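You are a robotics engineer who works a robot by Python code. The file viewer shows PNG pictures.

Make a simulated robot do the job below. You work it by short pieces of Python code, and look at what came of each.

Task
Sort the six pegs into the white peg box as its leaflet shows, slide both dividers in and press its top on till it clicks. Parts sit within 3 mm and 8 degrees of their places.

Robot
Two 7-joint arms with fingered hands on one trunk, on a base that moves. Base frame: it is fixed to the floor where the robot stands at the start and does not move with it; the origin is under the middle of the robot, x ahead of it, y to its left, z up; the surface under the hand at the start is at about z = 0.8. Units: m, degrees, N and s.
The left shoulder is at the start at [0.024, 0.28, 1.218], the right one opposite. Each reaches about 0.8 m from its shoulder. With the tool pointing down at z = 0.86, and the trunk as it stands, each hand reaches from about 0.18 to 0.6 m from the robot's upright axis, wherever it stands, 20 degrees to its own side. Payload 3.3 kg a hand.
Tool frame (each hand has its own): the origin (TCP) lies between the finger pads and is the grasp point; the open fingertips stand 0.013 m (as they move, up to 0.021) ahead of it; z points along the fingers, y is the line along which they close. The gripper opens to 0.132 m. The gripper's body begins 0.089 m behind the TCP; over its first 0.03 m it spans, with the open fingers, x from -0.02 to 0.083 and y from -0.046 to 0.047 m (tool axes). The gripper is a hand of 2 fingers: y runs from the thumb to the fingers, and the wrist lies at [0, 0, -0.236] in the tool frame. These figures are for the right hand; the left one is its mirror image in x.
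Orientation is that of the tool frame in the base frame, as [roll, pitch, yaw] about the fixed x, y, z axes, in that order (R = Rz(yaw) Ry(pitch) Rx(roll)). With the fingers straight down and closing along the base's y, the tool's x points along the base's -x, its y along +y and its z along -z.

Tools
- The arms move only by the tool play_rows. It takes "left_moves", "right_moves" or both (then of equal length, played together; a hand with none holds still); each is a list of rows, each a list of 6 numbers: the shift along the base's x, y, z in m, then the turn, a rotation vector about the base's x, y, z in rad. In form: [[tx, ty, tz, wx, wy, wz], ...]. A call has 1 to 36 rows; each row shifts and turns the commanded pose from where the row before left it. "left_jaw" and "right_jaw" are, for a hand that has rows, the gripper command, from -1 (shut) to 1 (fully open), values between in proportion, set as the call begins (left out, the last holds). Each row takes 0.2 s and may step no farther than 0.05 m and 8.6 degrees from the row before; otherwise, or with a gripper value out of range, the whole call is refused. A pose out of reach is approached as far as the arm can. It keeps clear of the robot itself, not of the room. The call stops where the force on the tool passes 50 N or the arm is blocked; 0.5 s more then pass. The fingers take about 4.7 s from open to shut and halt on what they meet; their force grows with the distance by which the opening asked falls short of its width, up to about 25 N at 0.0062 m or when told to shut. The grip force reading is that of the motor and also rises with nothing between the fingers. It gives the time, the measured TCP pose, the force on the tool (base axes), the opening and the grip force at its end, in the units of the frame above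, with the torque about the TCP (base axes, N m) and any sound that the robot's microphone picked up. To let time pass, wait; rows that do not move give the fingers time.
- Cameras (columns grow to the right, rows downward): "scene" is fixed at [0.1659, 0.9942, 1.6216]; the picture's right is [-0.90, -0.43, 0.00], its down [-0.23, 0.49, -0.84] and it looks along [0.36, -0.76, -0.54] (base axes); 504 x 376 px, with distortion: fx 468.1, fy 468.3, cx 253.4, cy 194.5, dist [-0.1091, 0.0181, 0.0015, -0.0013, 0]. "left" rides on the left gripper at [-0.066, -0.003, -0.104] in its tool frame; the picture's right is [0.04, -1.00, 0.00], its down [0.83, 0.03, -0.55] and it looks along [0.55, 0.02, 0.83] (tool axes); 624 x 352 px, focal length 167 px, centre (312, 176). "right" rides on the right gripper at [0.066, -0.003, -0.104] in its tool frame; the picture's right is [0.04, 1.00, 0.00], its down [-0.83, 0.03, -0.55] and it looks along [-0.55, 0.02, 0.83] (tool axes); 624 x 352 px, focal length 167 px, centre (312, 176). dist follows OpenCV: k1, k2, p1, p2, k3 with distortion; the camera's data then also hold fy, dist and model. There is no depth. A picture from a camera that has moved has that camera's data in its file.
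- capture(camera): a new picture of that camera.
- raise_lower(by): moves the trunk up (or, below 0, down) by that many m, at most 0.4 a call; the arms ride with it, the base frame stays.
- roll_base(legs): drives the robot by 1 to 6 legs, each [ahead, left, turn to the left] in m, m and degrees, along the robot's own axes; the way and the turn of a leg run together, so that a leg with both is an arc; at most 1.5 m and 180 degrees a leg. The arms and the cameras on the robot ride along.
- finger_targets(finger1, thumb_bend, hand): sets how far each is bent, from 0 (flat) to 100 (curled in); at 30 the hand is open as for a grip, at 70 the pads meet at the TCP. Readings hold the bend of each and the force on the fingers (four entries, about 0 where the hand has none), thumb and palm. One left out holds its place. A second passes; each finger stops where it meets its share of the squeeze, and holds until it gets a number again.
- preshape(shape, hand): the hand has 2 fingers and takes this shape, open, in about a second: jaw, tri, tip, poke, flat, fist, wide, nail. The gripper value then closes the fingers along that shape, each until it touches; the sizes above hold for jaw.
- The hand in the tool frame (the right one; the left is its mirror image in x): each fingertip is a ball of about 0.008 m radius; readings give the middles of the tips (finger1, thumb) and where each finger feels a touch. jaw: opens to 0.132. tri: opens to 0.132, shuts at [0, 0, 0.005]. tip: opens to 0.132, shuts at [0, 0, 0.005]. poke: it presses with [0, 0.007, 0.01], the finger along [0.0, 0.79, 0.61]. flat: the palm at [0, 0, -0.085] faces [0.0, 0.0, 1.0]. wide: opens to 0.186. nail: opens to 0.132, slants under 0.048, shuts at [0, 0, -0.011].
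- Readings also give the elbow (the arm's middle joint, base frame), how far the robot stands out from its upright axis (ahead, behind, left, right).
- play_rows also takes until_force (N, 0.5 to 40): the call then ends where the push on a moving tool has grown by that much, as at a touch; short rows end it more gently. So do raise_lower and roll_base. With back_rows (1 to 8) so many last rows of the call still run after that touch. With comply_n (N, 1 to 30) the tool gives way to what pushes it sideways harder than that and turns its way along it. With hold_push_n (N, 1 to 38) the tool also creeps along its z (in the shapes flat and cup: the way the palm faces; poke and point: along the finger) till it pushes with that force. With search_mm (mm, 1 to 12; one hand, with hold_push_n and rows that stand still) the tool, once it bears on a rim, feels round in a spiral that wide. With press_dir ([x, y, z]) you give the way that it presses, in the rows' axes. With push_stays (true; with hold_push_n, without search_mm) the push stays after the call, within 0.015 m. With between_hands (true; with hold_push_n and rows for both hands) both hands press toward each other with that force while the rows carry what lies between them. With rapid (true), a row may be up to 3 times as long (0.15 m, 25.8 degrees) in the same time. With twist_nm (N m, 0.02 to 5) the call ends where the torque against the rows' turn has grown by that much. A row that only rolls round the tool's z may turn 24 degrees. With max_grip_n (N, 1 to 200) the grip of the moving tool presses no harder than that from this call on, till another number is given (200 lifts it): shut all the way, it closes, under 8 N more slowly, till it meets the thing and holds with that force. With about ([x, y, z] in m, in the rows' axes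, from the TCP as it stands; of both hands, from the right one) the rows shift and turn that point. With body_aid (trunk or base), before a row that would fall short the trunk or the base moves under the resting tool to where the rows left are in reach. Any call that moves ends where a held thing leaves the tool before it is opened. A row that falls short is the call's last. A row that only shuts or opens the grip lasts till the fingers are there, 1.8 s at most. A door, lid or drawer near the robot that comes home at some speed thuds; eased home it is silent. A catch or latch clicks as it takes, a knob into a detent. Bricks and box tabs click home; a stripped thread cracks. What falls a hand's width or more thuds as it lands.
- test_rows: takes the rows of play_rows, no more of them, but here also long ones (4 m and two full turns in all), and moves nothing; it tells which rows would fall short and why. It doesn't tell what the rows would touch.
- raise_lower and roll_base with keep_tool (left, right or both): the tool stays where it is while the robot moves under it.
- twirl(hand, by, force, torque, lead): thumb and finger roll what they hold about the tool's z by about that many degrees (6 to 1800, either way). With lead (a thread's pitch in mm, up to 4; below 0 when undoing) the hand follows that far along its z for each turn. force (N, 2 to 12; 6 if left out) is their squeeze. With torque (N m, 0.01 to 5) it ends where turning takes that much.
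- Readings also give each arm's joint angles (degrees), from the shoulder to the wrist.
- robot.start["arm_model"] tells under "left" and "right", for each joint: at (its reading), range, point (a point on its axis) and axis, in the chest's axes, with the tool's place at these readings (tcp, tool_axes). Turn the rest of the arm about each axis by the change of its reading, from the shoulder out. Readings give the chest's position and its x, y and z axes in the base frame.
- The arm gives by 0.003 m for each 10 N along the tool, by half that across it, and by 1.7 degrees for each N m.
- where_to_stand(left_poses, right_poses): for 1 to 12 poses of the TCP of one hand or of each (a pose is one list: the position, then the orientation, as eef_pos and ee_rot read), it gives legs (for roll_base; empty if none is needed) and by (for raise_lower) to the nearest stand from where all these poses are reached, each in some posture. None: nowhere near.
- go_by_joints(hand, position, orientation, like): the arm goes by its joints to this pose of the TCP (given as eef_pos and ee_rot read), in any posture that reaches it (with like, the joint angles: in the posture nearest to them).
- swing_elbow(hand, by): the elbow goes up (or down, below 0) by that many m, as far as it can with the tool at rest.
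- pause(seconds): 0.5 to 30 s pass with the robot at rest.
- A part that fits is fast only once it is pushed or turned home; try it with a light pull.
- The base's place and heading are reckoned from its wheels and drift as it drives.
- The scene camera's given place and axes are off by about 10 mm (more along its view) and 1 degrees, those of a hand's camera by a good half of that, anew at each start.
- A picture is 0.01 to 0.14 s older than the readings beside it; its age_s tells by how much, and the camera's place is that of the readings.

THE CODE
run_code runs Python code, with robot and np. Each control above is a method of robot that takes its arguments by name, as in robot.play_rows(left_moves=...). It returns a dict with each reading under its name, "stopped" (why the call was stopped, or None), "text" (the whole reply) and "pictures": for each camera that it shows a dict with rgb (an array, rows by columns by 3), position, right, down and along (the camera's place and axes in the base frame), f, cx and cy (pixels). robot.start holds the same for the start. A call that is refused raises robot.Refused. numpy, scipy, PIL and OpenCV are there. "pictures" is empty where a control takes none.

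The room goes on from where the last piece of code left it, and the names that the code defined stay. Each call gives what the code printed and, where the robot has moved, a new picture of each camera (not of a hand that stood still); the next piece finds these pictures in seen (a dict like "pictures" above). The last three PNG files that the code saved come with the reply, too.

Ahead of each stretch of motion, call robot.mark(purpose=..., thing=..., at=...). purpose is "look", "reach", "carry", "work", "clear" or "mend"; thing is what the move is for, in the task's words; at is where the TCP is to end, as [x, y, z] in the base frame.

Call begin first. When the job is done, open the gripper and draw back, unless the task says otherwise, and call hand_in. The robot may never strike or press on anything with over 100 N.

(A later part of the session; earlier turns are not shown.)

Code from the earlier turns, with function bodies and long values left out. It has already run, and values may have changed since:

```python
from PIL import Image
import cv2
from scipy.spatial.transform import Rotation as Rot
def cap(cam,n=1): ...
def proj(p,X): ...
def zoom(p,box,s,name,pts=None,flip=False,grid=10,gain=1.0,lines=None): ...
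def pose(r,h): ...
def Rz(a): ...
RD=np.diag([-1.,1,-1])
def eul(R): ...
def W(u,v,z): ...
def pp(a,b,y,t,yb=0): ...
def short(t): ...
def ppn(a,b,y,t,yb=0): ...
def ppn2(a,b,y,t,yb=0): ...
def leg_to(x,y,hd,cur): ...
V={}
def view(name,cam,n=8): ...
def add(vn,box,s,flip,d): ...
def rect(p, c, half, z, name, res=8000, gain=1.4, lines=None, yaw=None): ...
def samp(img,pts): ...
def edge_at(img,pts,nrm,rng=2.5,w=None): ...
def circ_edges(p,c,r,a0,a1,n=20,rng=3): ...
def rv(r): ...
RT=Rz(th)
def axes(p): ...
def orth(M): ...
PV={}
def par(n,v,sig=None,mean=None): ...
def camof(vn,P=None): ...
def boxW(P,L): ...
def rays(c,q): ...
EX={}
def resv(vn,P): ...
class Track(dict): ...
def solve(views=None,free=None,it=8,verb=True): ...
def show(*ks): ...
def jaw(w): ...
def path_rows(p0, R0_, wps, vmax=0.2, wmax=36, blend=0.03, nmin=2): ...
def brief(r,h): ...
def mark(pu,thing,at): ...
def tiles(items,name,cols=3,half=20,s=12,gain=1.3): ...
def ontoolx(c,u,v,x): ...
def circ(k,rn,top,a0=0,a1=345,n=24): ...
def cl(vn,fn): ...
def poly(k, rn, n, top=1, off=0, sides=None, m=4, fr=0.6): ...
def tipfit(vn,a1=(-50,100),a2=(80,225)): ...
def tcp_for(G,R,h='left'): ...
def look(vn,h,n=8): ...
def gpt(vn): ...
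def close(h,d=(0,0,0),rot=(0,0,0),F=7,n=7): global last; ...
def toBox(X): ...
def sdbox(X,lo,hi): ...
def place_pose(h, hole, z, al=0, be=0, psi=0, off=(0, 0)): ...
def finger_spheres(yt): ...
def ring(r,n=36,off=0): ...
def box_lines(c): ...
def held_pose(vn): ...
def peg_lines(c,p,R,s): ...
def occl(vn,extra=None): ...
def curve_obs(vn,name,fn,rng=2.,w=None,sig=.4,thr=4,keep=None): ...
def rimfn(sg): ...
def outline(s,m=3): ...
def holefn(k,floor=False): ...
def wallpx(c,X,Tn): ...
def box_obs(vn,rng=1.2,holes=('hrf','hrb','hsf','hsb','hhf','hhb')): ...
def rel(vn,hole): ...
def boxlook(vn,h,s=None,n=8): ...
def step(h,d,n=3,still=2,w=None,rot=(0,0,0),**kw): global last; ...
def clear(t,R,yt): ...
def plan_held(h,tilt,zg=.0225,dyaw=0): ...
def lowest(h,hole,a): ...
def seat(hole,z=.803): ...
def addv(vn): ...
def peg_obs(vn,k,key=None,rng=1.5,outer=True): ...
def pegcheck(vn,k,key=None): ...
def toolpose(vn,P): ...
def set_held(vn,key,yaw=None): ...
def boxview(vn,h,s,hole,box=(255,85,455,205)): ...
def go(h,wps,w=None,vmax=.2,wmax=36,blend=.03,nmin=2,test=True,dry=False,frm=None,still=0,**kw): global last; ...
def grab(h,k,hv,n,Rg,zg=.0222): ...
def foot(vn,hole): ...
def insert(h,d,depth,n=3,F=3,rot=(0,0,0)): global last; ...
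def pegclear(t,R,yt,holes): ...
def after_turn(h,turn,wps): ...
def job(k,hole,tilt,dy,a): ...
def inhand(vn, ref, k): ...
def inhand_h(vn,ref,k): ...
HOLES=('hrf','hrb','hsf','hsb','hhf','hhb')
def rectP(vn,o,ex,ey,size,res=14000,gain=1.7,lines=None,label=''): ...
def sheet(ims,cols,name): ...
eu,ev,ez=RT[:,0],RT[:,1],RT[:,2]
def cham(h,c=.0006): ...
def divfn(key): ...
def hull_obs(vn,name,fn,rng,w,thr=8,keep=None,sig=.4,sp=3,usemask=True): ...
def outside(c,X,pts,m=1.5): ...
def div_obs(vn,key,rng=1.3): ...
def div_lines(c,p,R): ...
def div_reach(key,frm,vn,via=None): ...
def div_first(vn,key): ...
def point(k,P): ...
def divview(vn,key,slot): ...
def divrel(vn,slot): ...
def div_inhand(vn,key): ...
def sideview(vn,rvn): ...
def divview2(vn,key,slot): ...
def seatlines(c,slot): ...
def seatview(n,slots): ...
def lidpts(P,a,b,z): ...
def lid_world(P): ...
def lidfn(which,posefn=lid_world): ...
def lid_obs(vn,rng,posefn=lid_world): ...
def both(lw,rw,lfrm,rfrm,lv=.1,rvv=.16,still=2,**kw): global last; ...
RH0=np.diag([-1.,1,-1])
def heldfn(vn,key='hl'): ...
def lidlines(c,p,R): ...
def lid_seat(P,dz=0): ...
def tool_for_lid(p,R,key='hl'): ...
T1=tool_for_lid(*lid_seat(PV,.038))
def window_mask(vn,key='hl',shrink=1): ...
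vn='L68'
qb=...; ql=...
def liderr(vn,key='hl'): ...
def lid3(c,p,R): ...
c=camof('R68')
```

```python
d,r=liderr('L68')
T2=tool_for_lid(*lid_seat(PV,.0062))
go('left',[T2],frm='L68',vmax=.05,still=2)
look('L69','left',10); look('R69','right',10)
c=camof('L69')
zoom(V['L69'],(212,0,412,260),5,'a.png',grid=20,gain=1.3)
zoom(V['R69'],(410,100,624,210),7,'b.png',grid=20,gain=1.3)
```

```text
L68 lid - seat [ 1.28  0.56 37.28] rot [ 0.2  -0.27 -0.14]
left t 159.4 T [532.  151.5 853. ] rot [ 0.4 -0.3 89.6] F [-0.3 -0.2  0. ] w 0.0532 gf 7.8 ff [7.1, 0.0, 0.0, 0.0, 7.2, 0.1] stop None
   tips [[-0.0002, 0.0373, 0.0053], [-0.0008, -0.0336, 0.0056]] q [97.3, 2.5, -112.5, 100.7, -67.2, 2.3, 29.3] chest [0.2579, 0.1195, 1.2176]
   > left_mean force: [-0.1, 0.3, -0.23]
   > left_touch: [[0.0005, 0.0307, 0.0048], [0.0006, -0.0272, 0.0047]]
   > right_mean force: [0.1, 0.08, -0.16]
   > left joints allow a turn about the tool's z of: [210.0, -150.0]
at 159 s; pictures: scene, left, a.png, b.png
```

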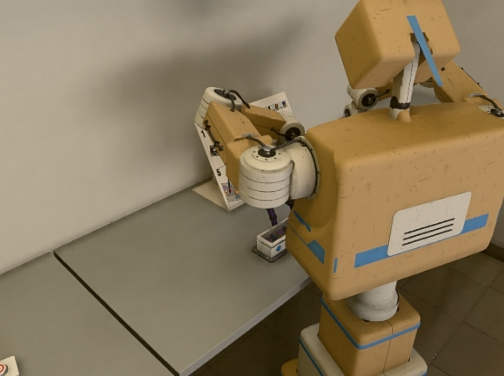

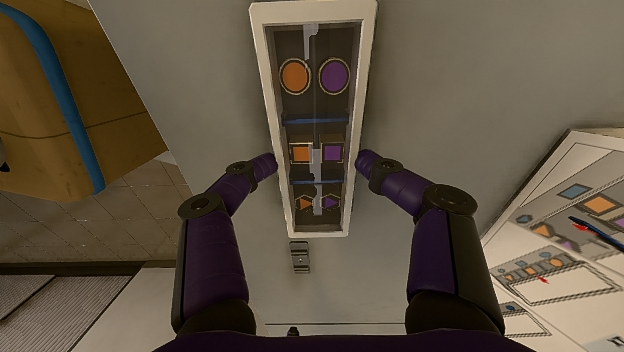

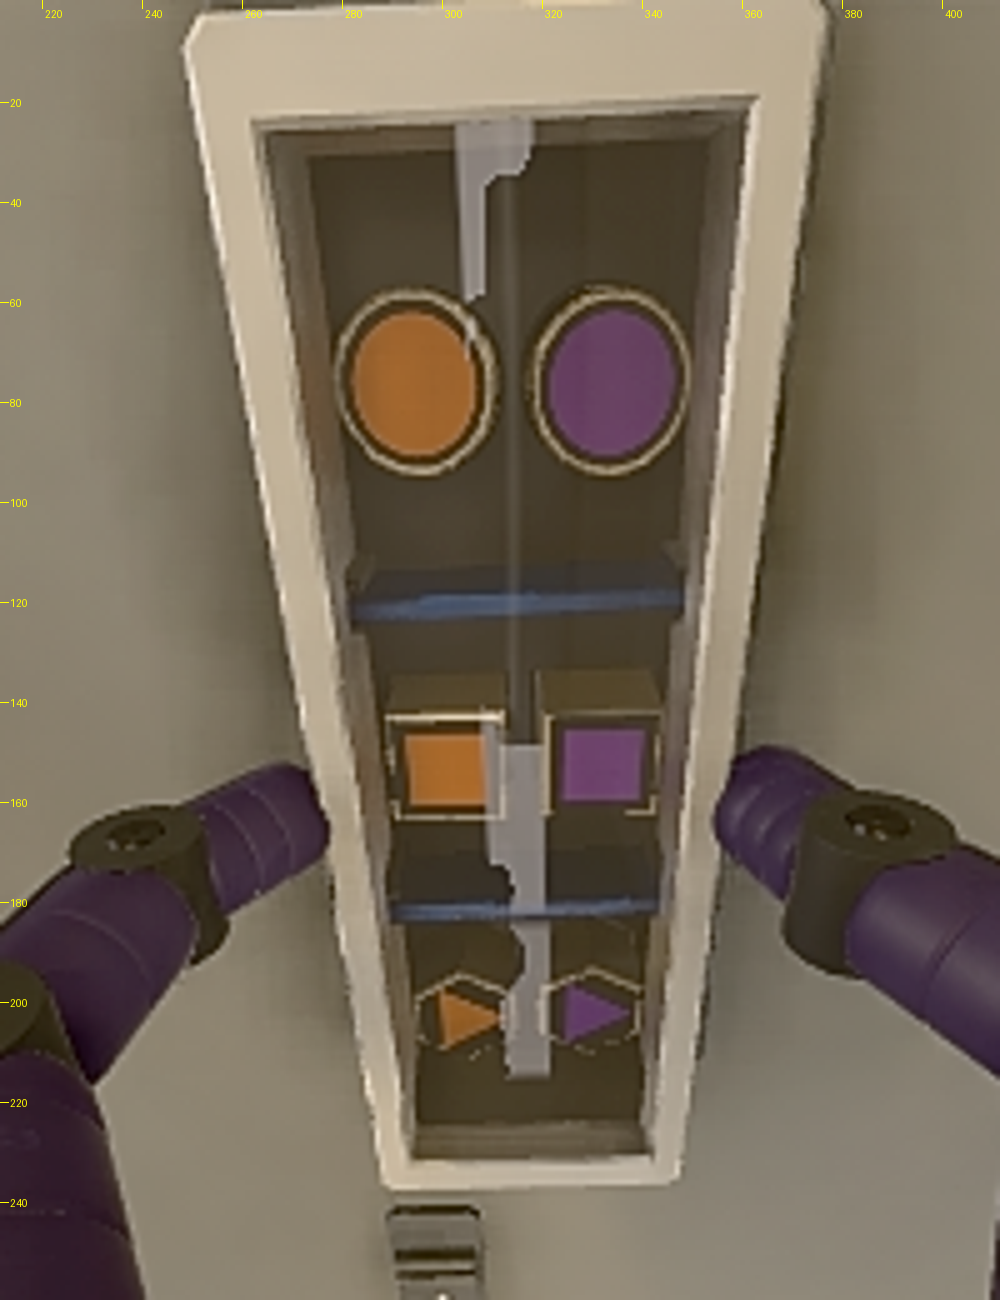

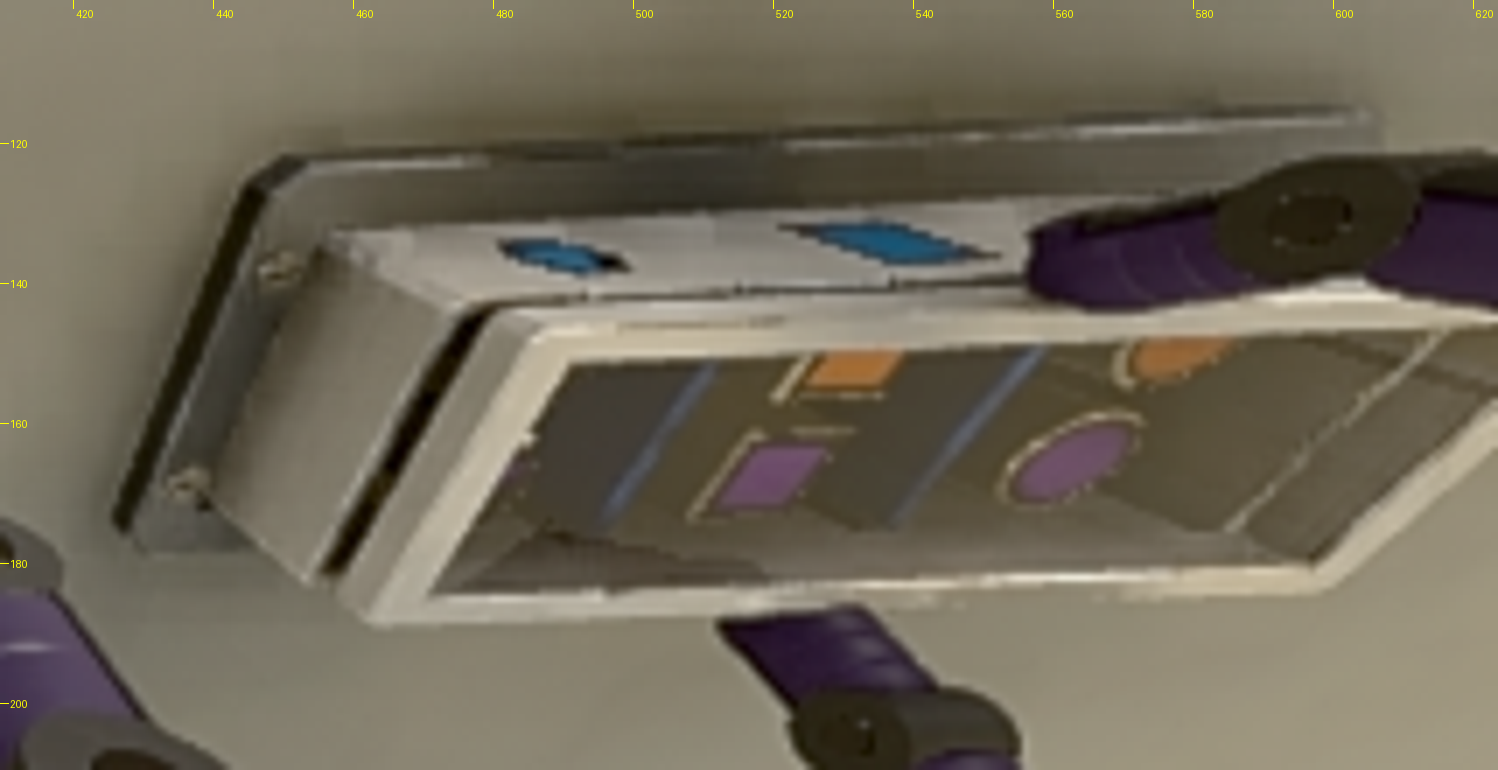

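```python
ZP=.803+PV['hpeg'][0]; print(ZP)
def mark_centre(vn,hole,res=8000,half=.0095):
    c=camof(vn); o=point(hole,PV).copy(); o[2]=ZP
    for it in range(2):
        a=np.arange(-half,half+1e-9,1/res); X=o+a[:,None,None]*eu+a[None,:,None]*ev
        q=proj(c,X.reshape(-1,3)).reshape(len(a),len(a),2).astype(np.float32)
        im=cv2.remap(c['rgb'].astype(np.float32),q[...,0],q[...,1],cv2.INTER_LINEAR)
        g=im[...,0]-im[...,2] if hole[2]=='f' else im[...,2]-im[...,1]
        hi=np.percentile(g,95); lo=np.percentile(g,20); w=np.clip(((g-lo)/(hi-lo)-.35)/.3,0,1)
        o=(X*w[...,None]).sum((0,1))/w.sum()
    return o
MK={k:mark_centre('L68',k) for k in HOLES}
for k in HOLES:
    print(k,(RT.T@(MK[k]-point(k,PV))*1000).round(2)[:2],(RT.T@(mark_centre('L69',k)-MK[k])*1000).round(2)[:2])
def mark_obs(vn):
    c=camof(vn); q=proj(c,np.array([mark_centre(vn,k) for k in HOLES])); X=np.array([MK[k] for k in HOLES])
    EX.setdefault(vn,{})['marks']=lambda c,P:((proj(c,X)-q)/.2).ravel()
vn='L69'
for rng in(1.2,1.):
    occl(vn); lid_obs(vn,rng,heldfn(vn)); mark_obs(vn); solve([vn,'L68','L66'],['hl','v_'+vn],it=3)
show('hl','v_L69'); d,r=liderr('L69')
PV['v_R69']=PV['v_R67'].copy(); c=camof('R69')
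zoom(V['R69'],(430,120,624,220),8,'b.png',grid=20,gain=1.3,lines=box_lines(c)[:1]+lid3(c,*heldfn('L69')(PV)))
```

```text
0.8294708313845052
hrf [ 0.37 -0.1 ] [-0.39  0.16]
hrb [-0.06 -1.  ] [-0.36  0.16]
hsf [ 0.73 -0.22] [-0.64  0.09]
hsb [ 0.31 -0.46] [-0.51  0.13]
hhf [-0.03 -0.71] [-0.75  0.19]
hhb [-0.78 -0.04] [-0.63 -0.03]
{'L69': 0.69, 'L68': 0.73, 'L66': 1.11}
{'L69': 0.63, 'L68': 0.73, 'L66': 1.12}
hl [-0.   2.3  4.   5.1  5.1 -2.6] +- [0.  0.  0.1 4.2 1.1 0.5]
v_L69 [ 0.4 -0.3 -0.1 -0.1 -0.   1.6] +- [0.1 0.1 0.2 1.7 1.8 1.2]
L69 lid - seat [-0.34  1.21  6.08] rot [-0.11  0.16 -0.16]
at 159 s; pictures: b.png
```

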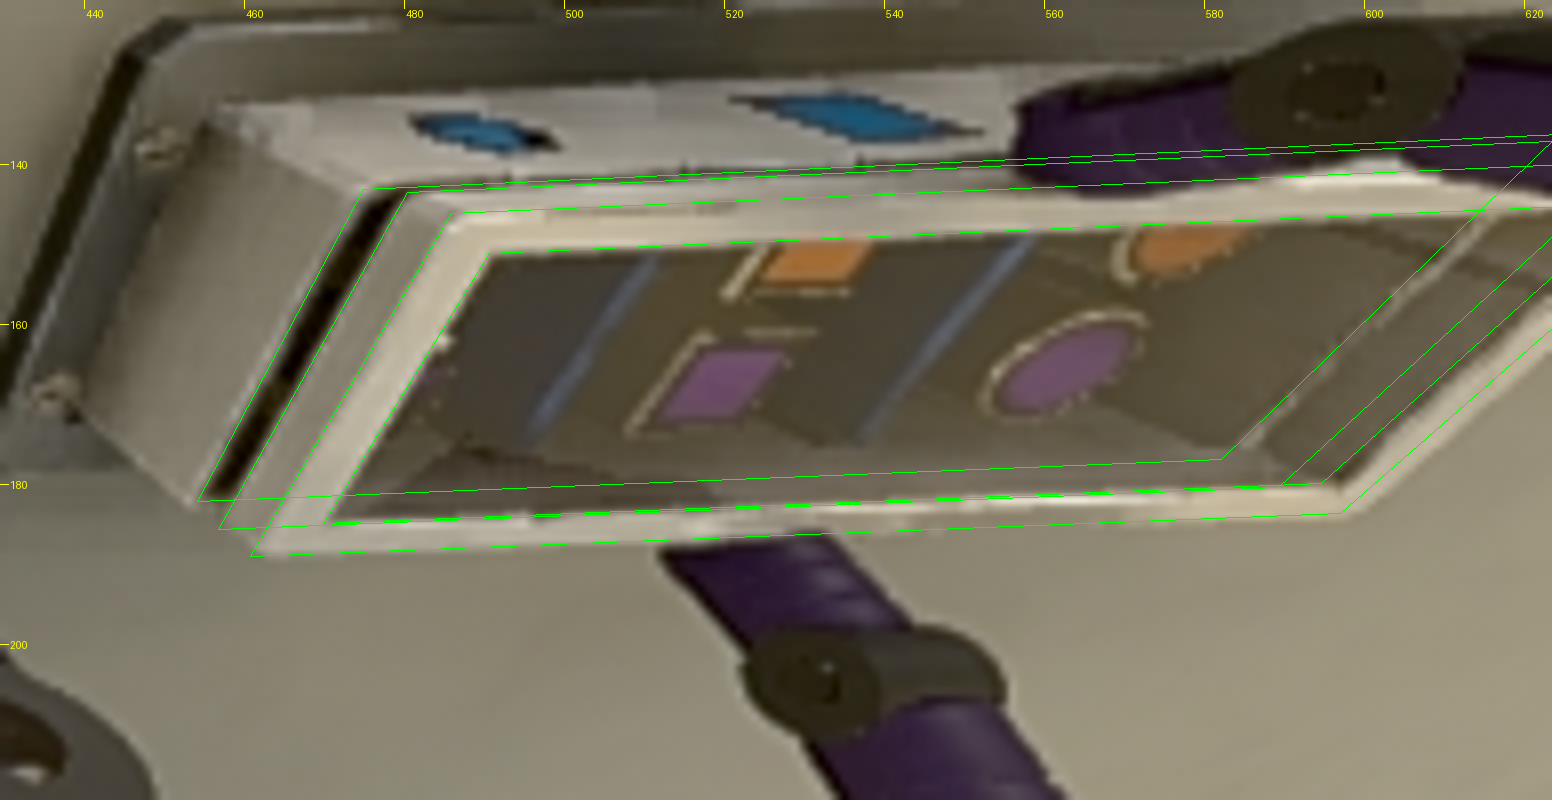

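```python
insert('left',d,1.0,n=4,F=4,rot=(0.1,-0.1,-r[2]))
def lidlook(vn,key=None):
    look(vn,'left',10)
    k='hl_'+vn; par(k,PV[key or 'hl'].copy(),[.002,.002,.002,.02,.03,.02])
    for rng in(2.5,1.5,1.):
        occl(vn); q=lid_obs(vn,rng,heldfn(vn,k)); mark_obs(vn); solve([vn],[k,'v_'+vn],it=3,verb=rng==1.)
    show(k,'v_'+vn); return liderr(vn,k)
d,r=lidlook('L70'); look('R70','right',10); PV['v_R70']=PV['v_R67'].copy(); c=camof('R70')
zoom(V['R70'],(430,110,624,210),8,'b.png',grid=20,gain=1.3)
```

```text
left t 161.1 T [533.4 150.5 847.9] rot [ 0.4 -0.4 90. ] F [-0.7  0.7  3.7] w 0.0534 gf 8.2 ff [8.3, 0.0, 0.0, 0.0, 7.7, 0.0] stop stopped in row 5 (left hand): the force on the tool changed by as much as was asked; the commanded pose now lies on the row's line, as far along as the tool got
   tips [[-0.0002, 0.0373, 0.0053], [0.0006, -0.0331, 0.0039]] q [96.5, 2.0, -112.8, 99.2, -67.0, 2.1, 28.9] chest [0.2576, 0.1197, 1.2176]
   > left_touch: [[-0.0006, 0.0317, 0.0049], [-0.0004, -0.0267, 0.0048]]
   > left joints allow a turn about the tool's z of: [210.0, -150.0]
   > stopped in row 5 (left hand): the force on the tool changed by as much as was asked; the commanded pose now lies on the row's line, as far along as the tool got
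{'L70': 0.69}
hl_L70 [-0.2  2.5  3.5 12.1  9.6  0.8] +- [0.1 0.1 0.1 7.1 1.9 0.9]
v_L70 [ 1.  -0.4  0.   0.2 -0.2  0.7] +- [0.1 0.1 0.2 1.7 1.8 1.2]
L70 lid - seat [ 0.42 -0.71  1.81] rot [-0.23 -0.16  0.08]
at 161 s; pictures: scene, left, b.png
```

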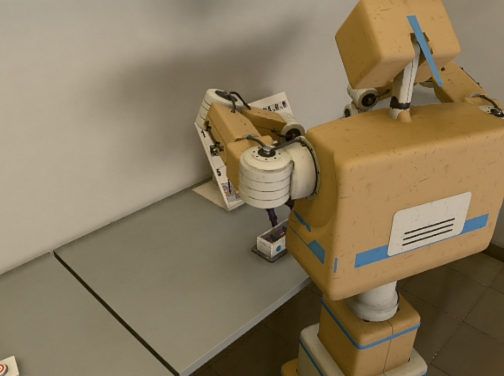

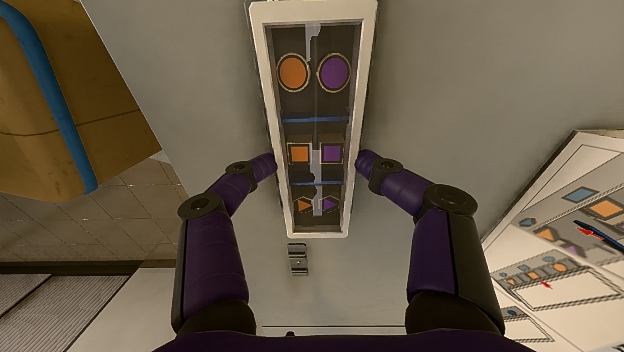

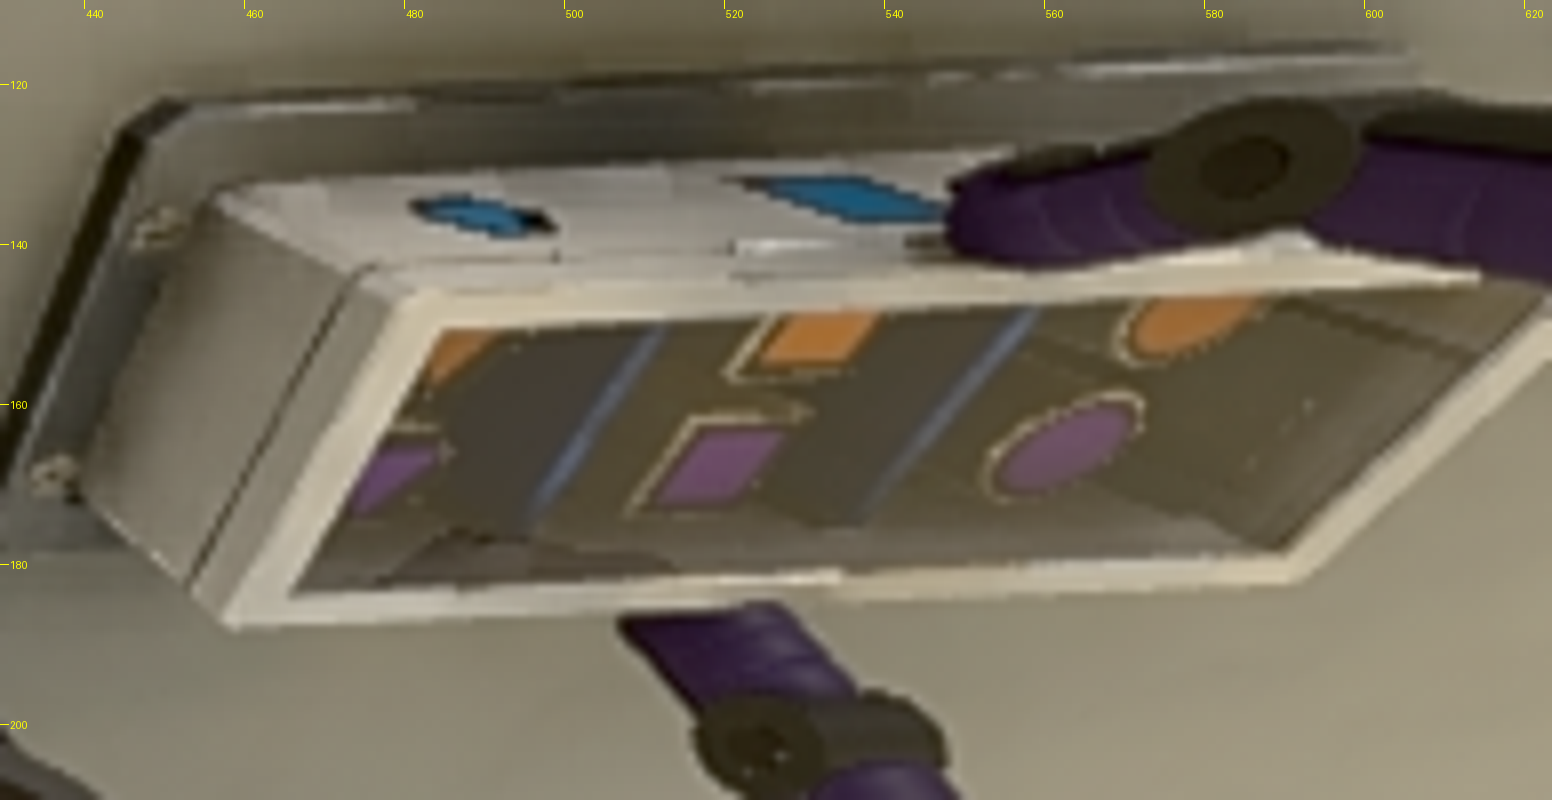

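```python
mark('work','top of the peg box',tool_for_lid(*lid_seat(PV))[0])
last=robot.play_rows(left_moves=[[0]*6]*7,left_jaw=-1,max_grip_n=22,hold_push_n=20); brief(last,'left')
print([k for k in last if 'sound' in k or 'hear' in k])
d,r=lidlook('L71','hl_L70'); look('R71','right',10); PV['v_R71']=PV['v_R67'].copy()
zoom(V['R71'],(430,110,624,210),8,'b.png',grid=20,gain=1.3)
```

```text
left t 162.7 T [531.8 149.6 844.5] rot [ 0.4 -0.3 90.2] F [-0.4  2.7 16.9] w 0.0527 gf 22.2 ff [24.0, 0.1, 0.0, 0.0, 23.4, 0.0] stop None
   tips [[-0.0002, 0.0357, 0.0039], [0.0, -0.0318, 0.0043]] q [95.9, 2.0, -113.1, 98.7, -66.7, 1.6, 28.4] chest [0.2566, 0.1198, 1.217]
   > left_mean force: [0.44, 1.72, 14.15]
   > left_touch: [[-0.0008, 0.0317, 0.0037], [0.0, -0.0264, 0.0049]]
   > right_mean force: [0.01, 0.02, 0.17]
   > left joints allow a turn about the tool's z of: [210.0, -150.0]
   > heard: snap
['heard']
{'L71': 0.79}
hl_L71 [ 0.8  2.9  1.1 16.7  1.8  0.7] +- [0.1 0.1 0.1 7.1 1.8 0.8]
v_L71 [ 0.1  0.5 -0.4  0.3 -0.2 -0.2] +- [0.1 0.1 0.2 1.7 1.8 1.2]
L71 lid - seat [ 0.14 -1.6   0.66] rot [ 0.21 -0.54  0.08]
at 163 s; pictures: scene, left, b.png
```

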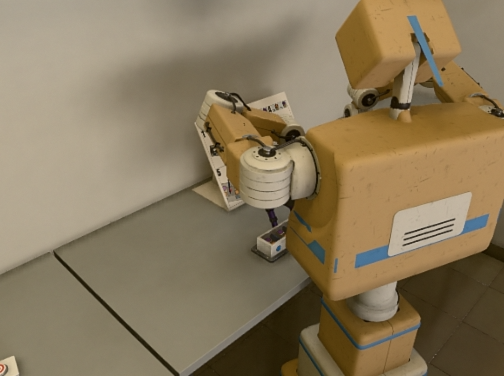

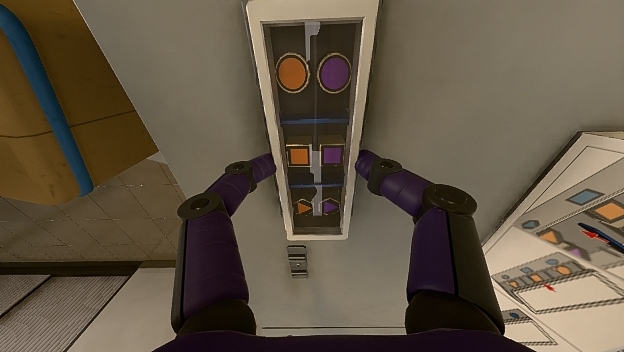

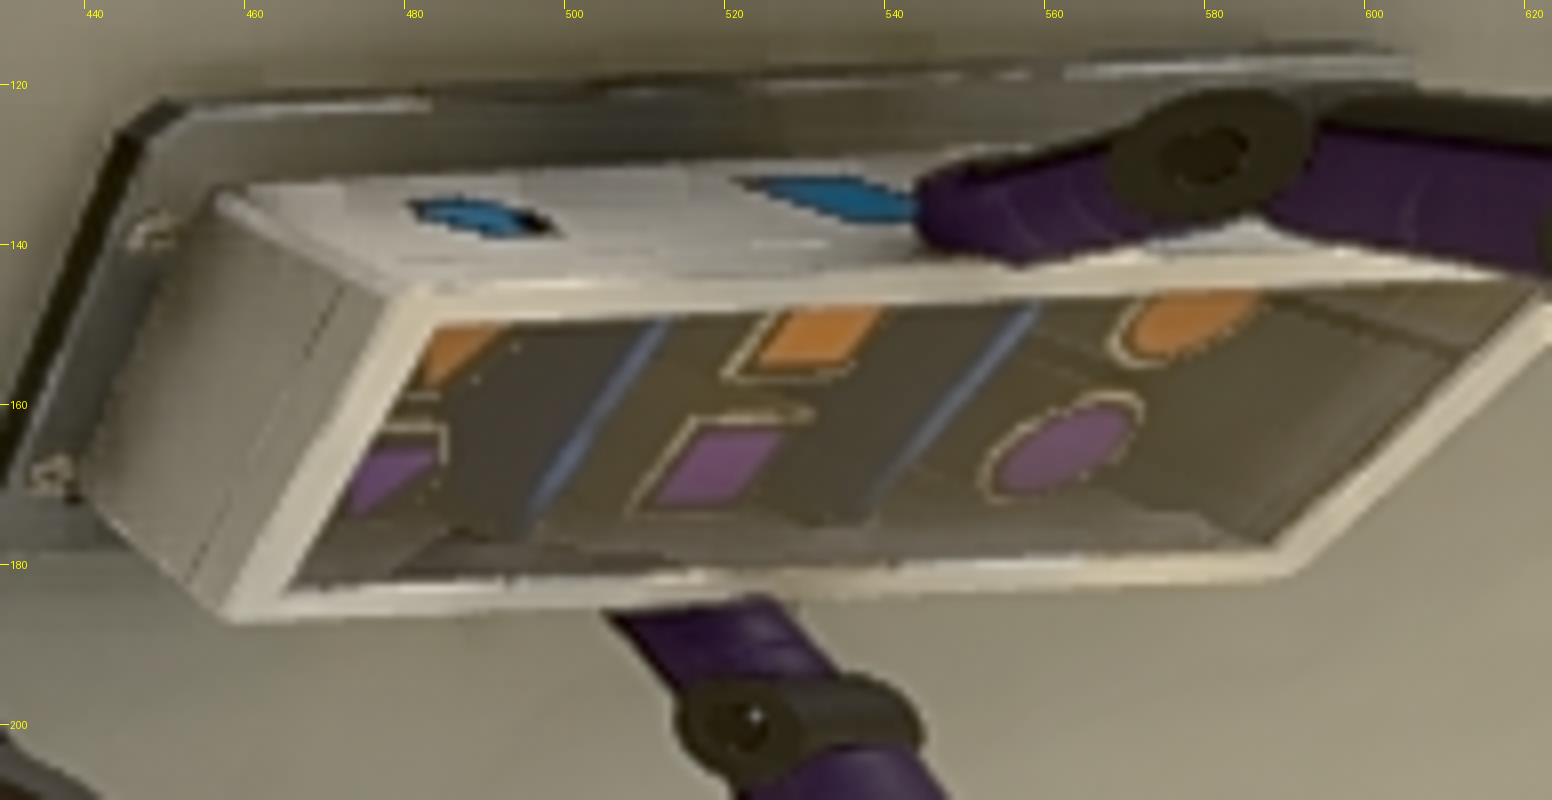

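```python
print(last['heard'])
ims=[]
for vn,k in(('L69','hl'),('L70','hl_L70'),('L71','hl_L71')):
    c=camof(vn); q=lid_obs(vn,1.,heldfn(vn,k))
    zoom(V[vn],(240,0,390,45),10,'t.png',grid=10,gain=1.3,pts=q,lines=lidlines(c,*heldfn(vn,k)(PV))); ims.append(Image.open('t.png').copy())
sheet(ims,1,'a.png')
ims=[]
for vn,k in(('L69','hl'),('L70','hl_L70'),('L71','hl_L71')):
    c=camof(vn); q=lid_obs(vn,1.,heldfn(vn,k))
    zoom(V[vn],(270,215,370,250),12,'t.png',grid=10,gain=1.3,pts=q,lines=lidlines(c,*heldfn(vn,k)(PV))); ims.append(Image.open('t.png').copy())
sheet(ims,1,'b.png')
s=cap('scene',16); zoom(s,(240,210,300,270),16,'c.png',gain=1.2)
import os; os.remove('t.png')
```

```text
snap
at 163 s; pictures: a.png, b.png, c.png
```

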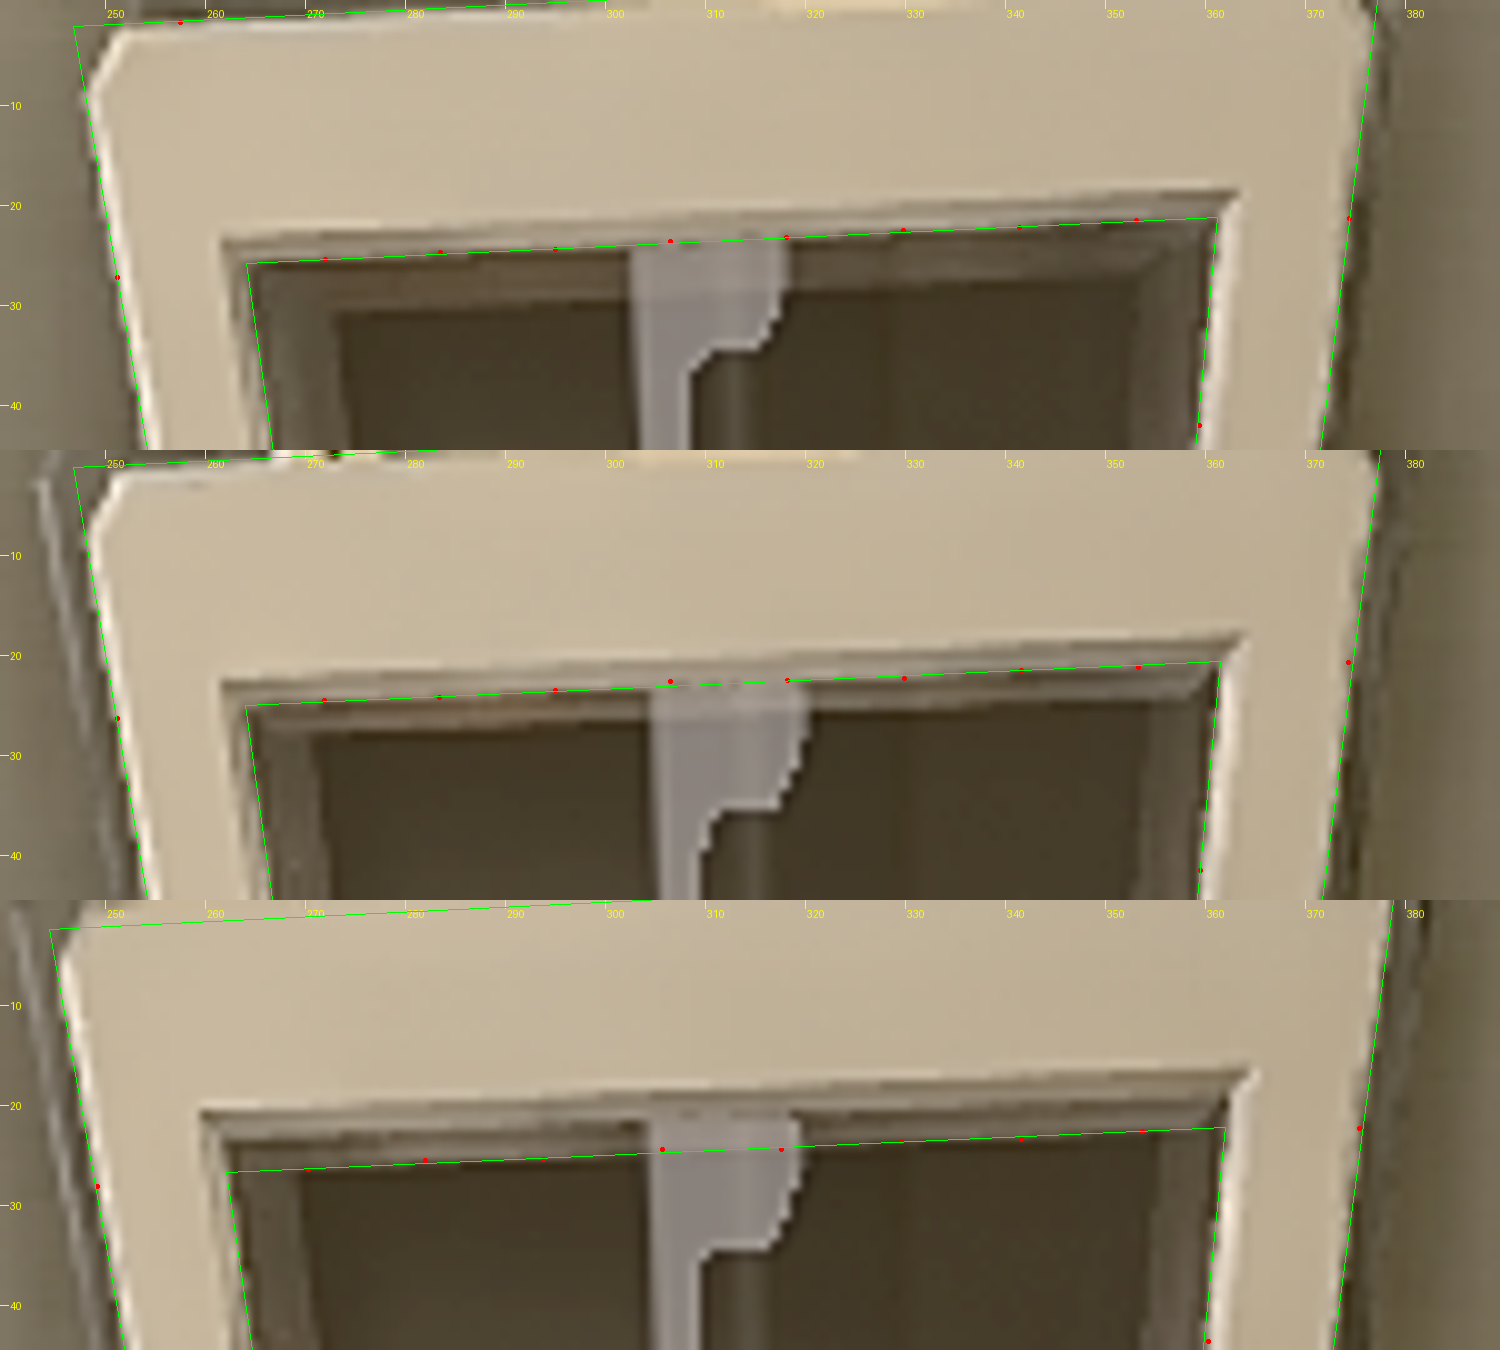

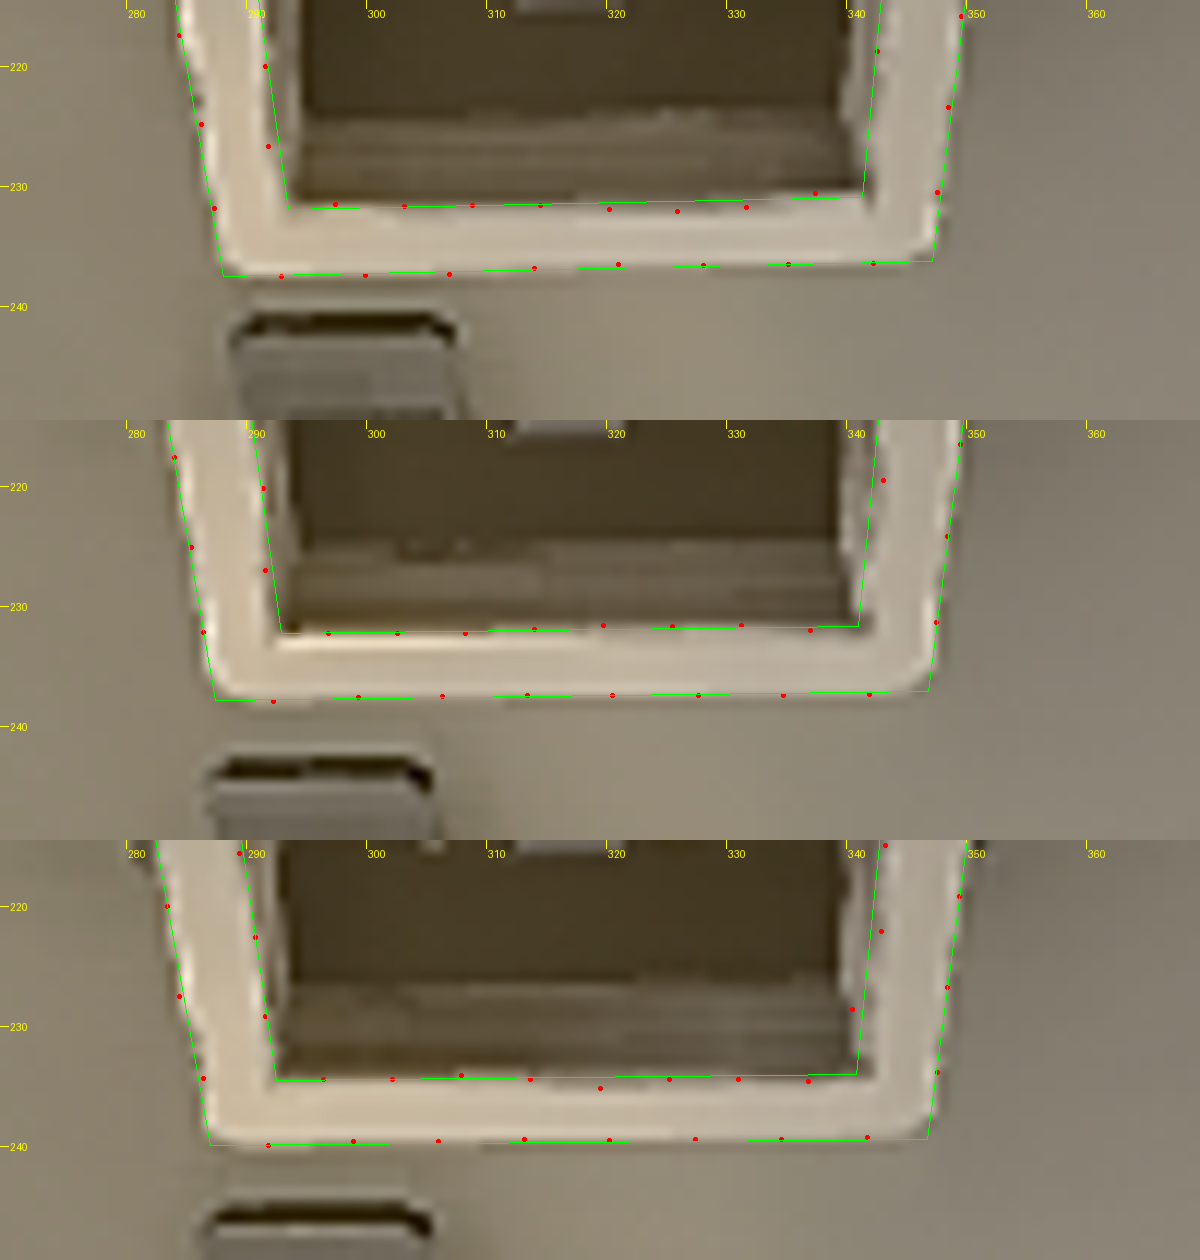

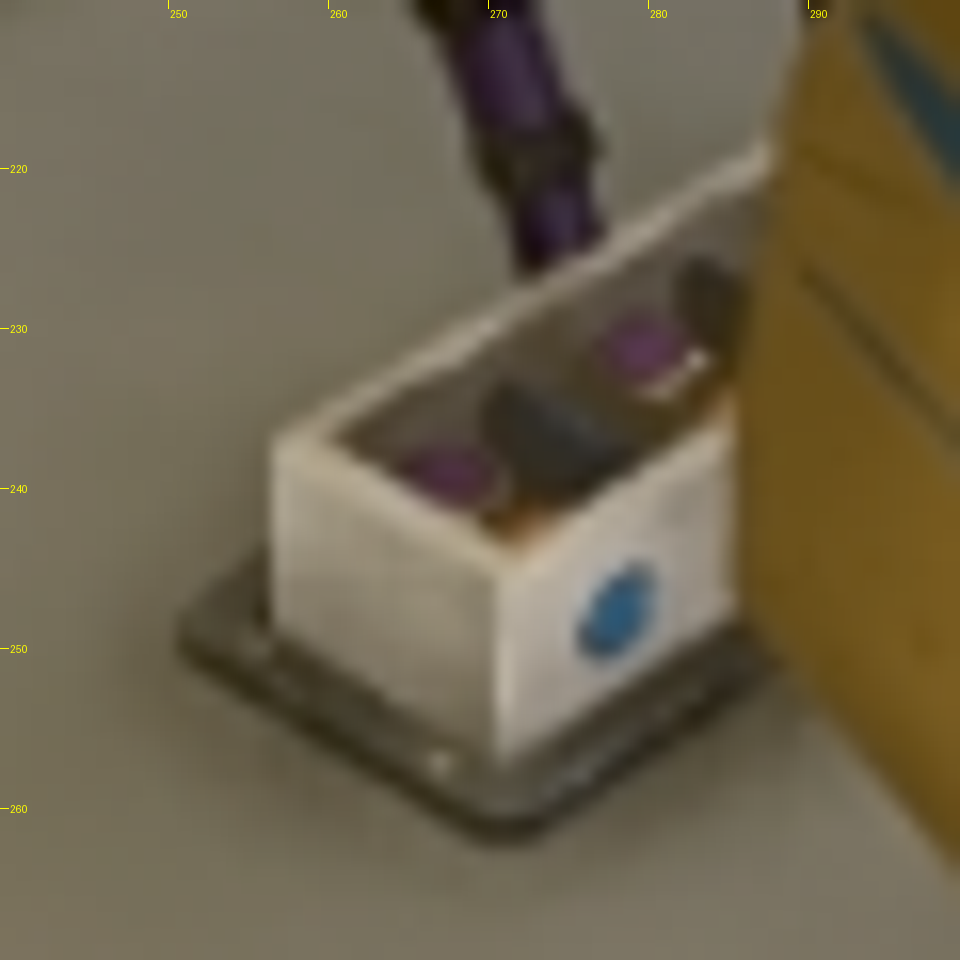

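```python
k='hl_L71'; PV[k][0]=-.0010; PV[k][4]=.011; vn='L71'
for rng in(1.3,1.,1.):
    q=lid_obs(vn,rng,heldfn(vn,k)); solve([vn],[k,'v_'+vn],it=3)
show(k); liderr(vn,k)
p,R=pose(last,'left')
mark('work','top of the peg box',p+np.array([0,0,.003]))
step('left',(0,0,7.5),n=4,still=3)
d,r=lidlook('L72','hl_L70'); look('R72','right',10); PV['v_R72']=PV['v_R67'].copy()
zoom(V['R72'],(430,110,624,210),8,'b.png',grid=20,gain=1.3)
```

```text
{'L71': 0.82}
{'L71': 0.83}
{'L71': 0.82}
hl_L71 [-1.3  2.9  0.7 16.7 13.5  0.5] +- [0.1 0.1 0.1 7.  1.8 0.9]
L71 lid - seat [0.16 0.54 1.13] rot [-0.46 -0.54  0.09]
left t 164.2 T [532.3 149.7 844.2] rot [ 0.4 -0.4 90.1] F [-1.   1.4  1.2] w 0.0526 gf 21.2 ff [22.5, 0.0, 0.0, 0.0, 21.7, 0.1] stop None
   tips [[-0.0002, 0.0357, 0.0039], [0.0, -0.0318, 0.0043]] q [96.2, 2.0, -112.9, 99.1, -67.0, 1.7, 28.8] chest [0.257, 0.1197, 1.2168]
   > left_mean force: [-0.67, 1.02, 1.57]
   > left_touch: [[-0.0006, 0.0314, 0.0041], [0.0004, -0.0268, 0.0039]]
   > right_mean force: [-0.03, 0.31, 0.29]
   > left joints allow a turn about the tool's z of: [210.0, -150.0]
{'L72': 0.69}
hl_L72 [-0.2  2.6  2.6 10.1  8.9  1.1] +- [0.1 0.1 0.1 7.3 1.9 0.8]
v_L72 [ 1.1 -0.3  0.5  0.3 -0.2  0.4] +- [0.1 0.1 0.2 1.7 1.8 1.2]
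L72 lid - seat [ 0.17 -0.44  0.67] rot [-0.19 -0.14  0.07]
at 164 s; pictures: scene, b.png
```

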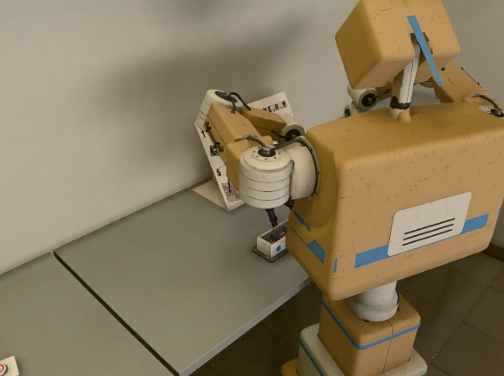

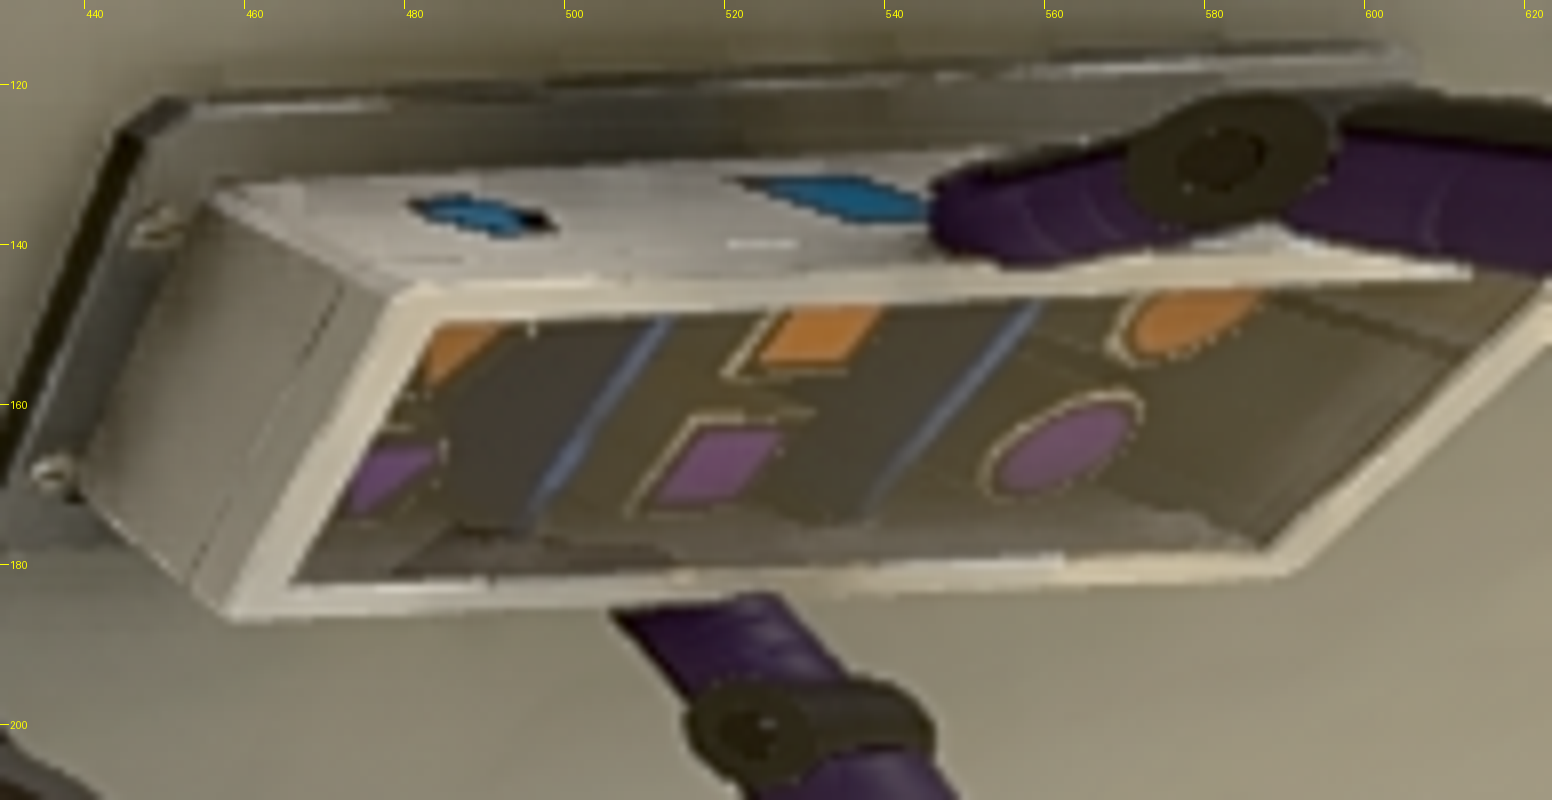

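```python
step('left',(0,0,2.7),n=2,still=3)
d,r=lidlook('L73','hl_L70'); look('R73','right',10); PV['v_R73']=PV['v_R67'].copy()
zoom(V['R73'],(430,110,624,210),8,'b.png',grid=20,gain=1.3)
```

```text
left t 165.5 T [534.  148.7 847.4] rot [ 0.4 -0.4 90.2] F [-0.7 -0.5 -1.7] w 0.0522 gf 22.5 ff [21.6, 0.0, 0.1, 0.1, 21.6, 0.0] stop None
   tips [[-0.0002, 0.0357, 0.0039], [0.0, -0.0318, 0.0043]] q [96.3, 2.2, -112.7, 99.5, -67.1, 1.8, 29.0] chest [0.2573, 0.1194, 1.2168]
   > left_mean force: [-0.38, -0.1, -1.82]
   > left_touch: [[-0.0001, 0.0308, 0.0049], [-0.0002, -0.0273, 0.0042]]
   > right_mean force: [0.31, -0.05, -0.17]
   > left joints allow a turn about the tool's z of: [210.0, -150.0]
{'L73': 0.71}
hl_L73 [-0.2  2.5  3.   8.4 10.  -0.7] +- [0.1 0.1 0.1 7.  1.9 0.9]
v_L73 [ 0.   0.5 -0.6  0.7 -0.4 -0.9] +- [0.1 0.1 0.2 1.7 1.8 1.2]
L73 lid - seat [ 0.29 -0.38  0.71] rot [-0.22 -0.01  0.15]
at 166 s; pictures: scene, b.png
```

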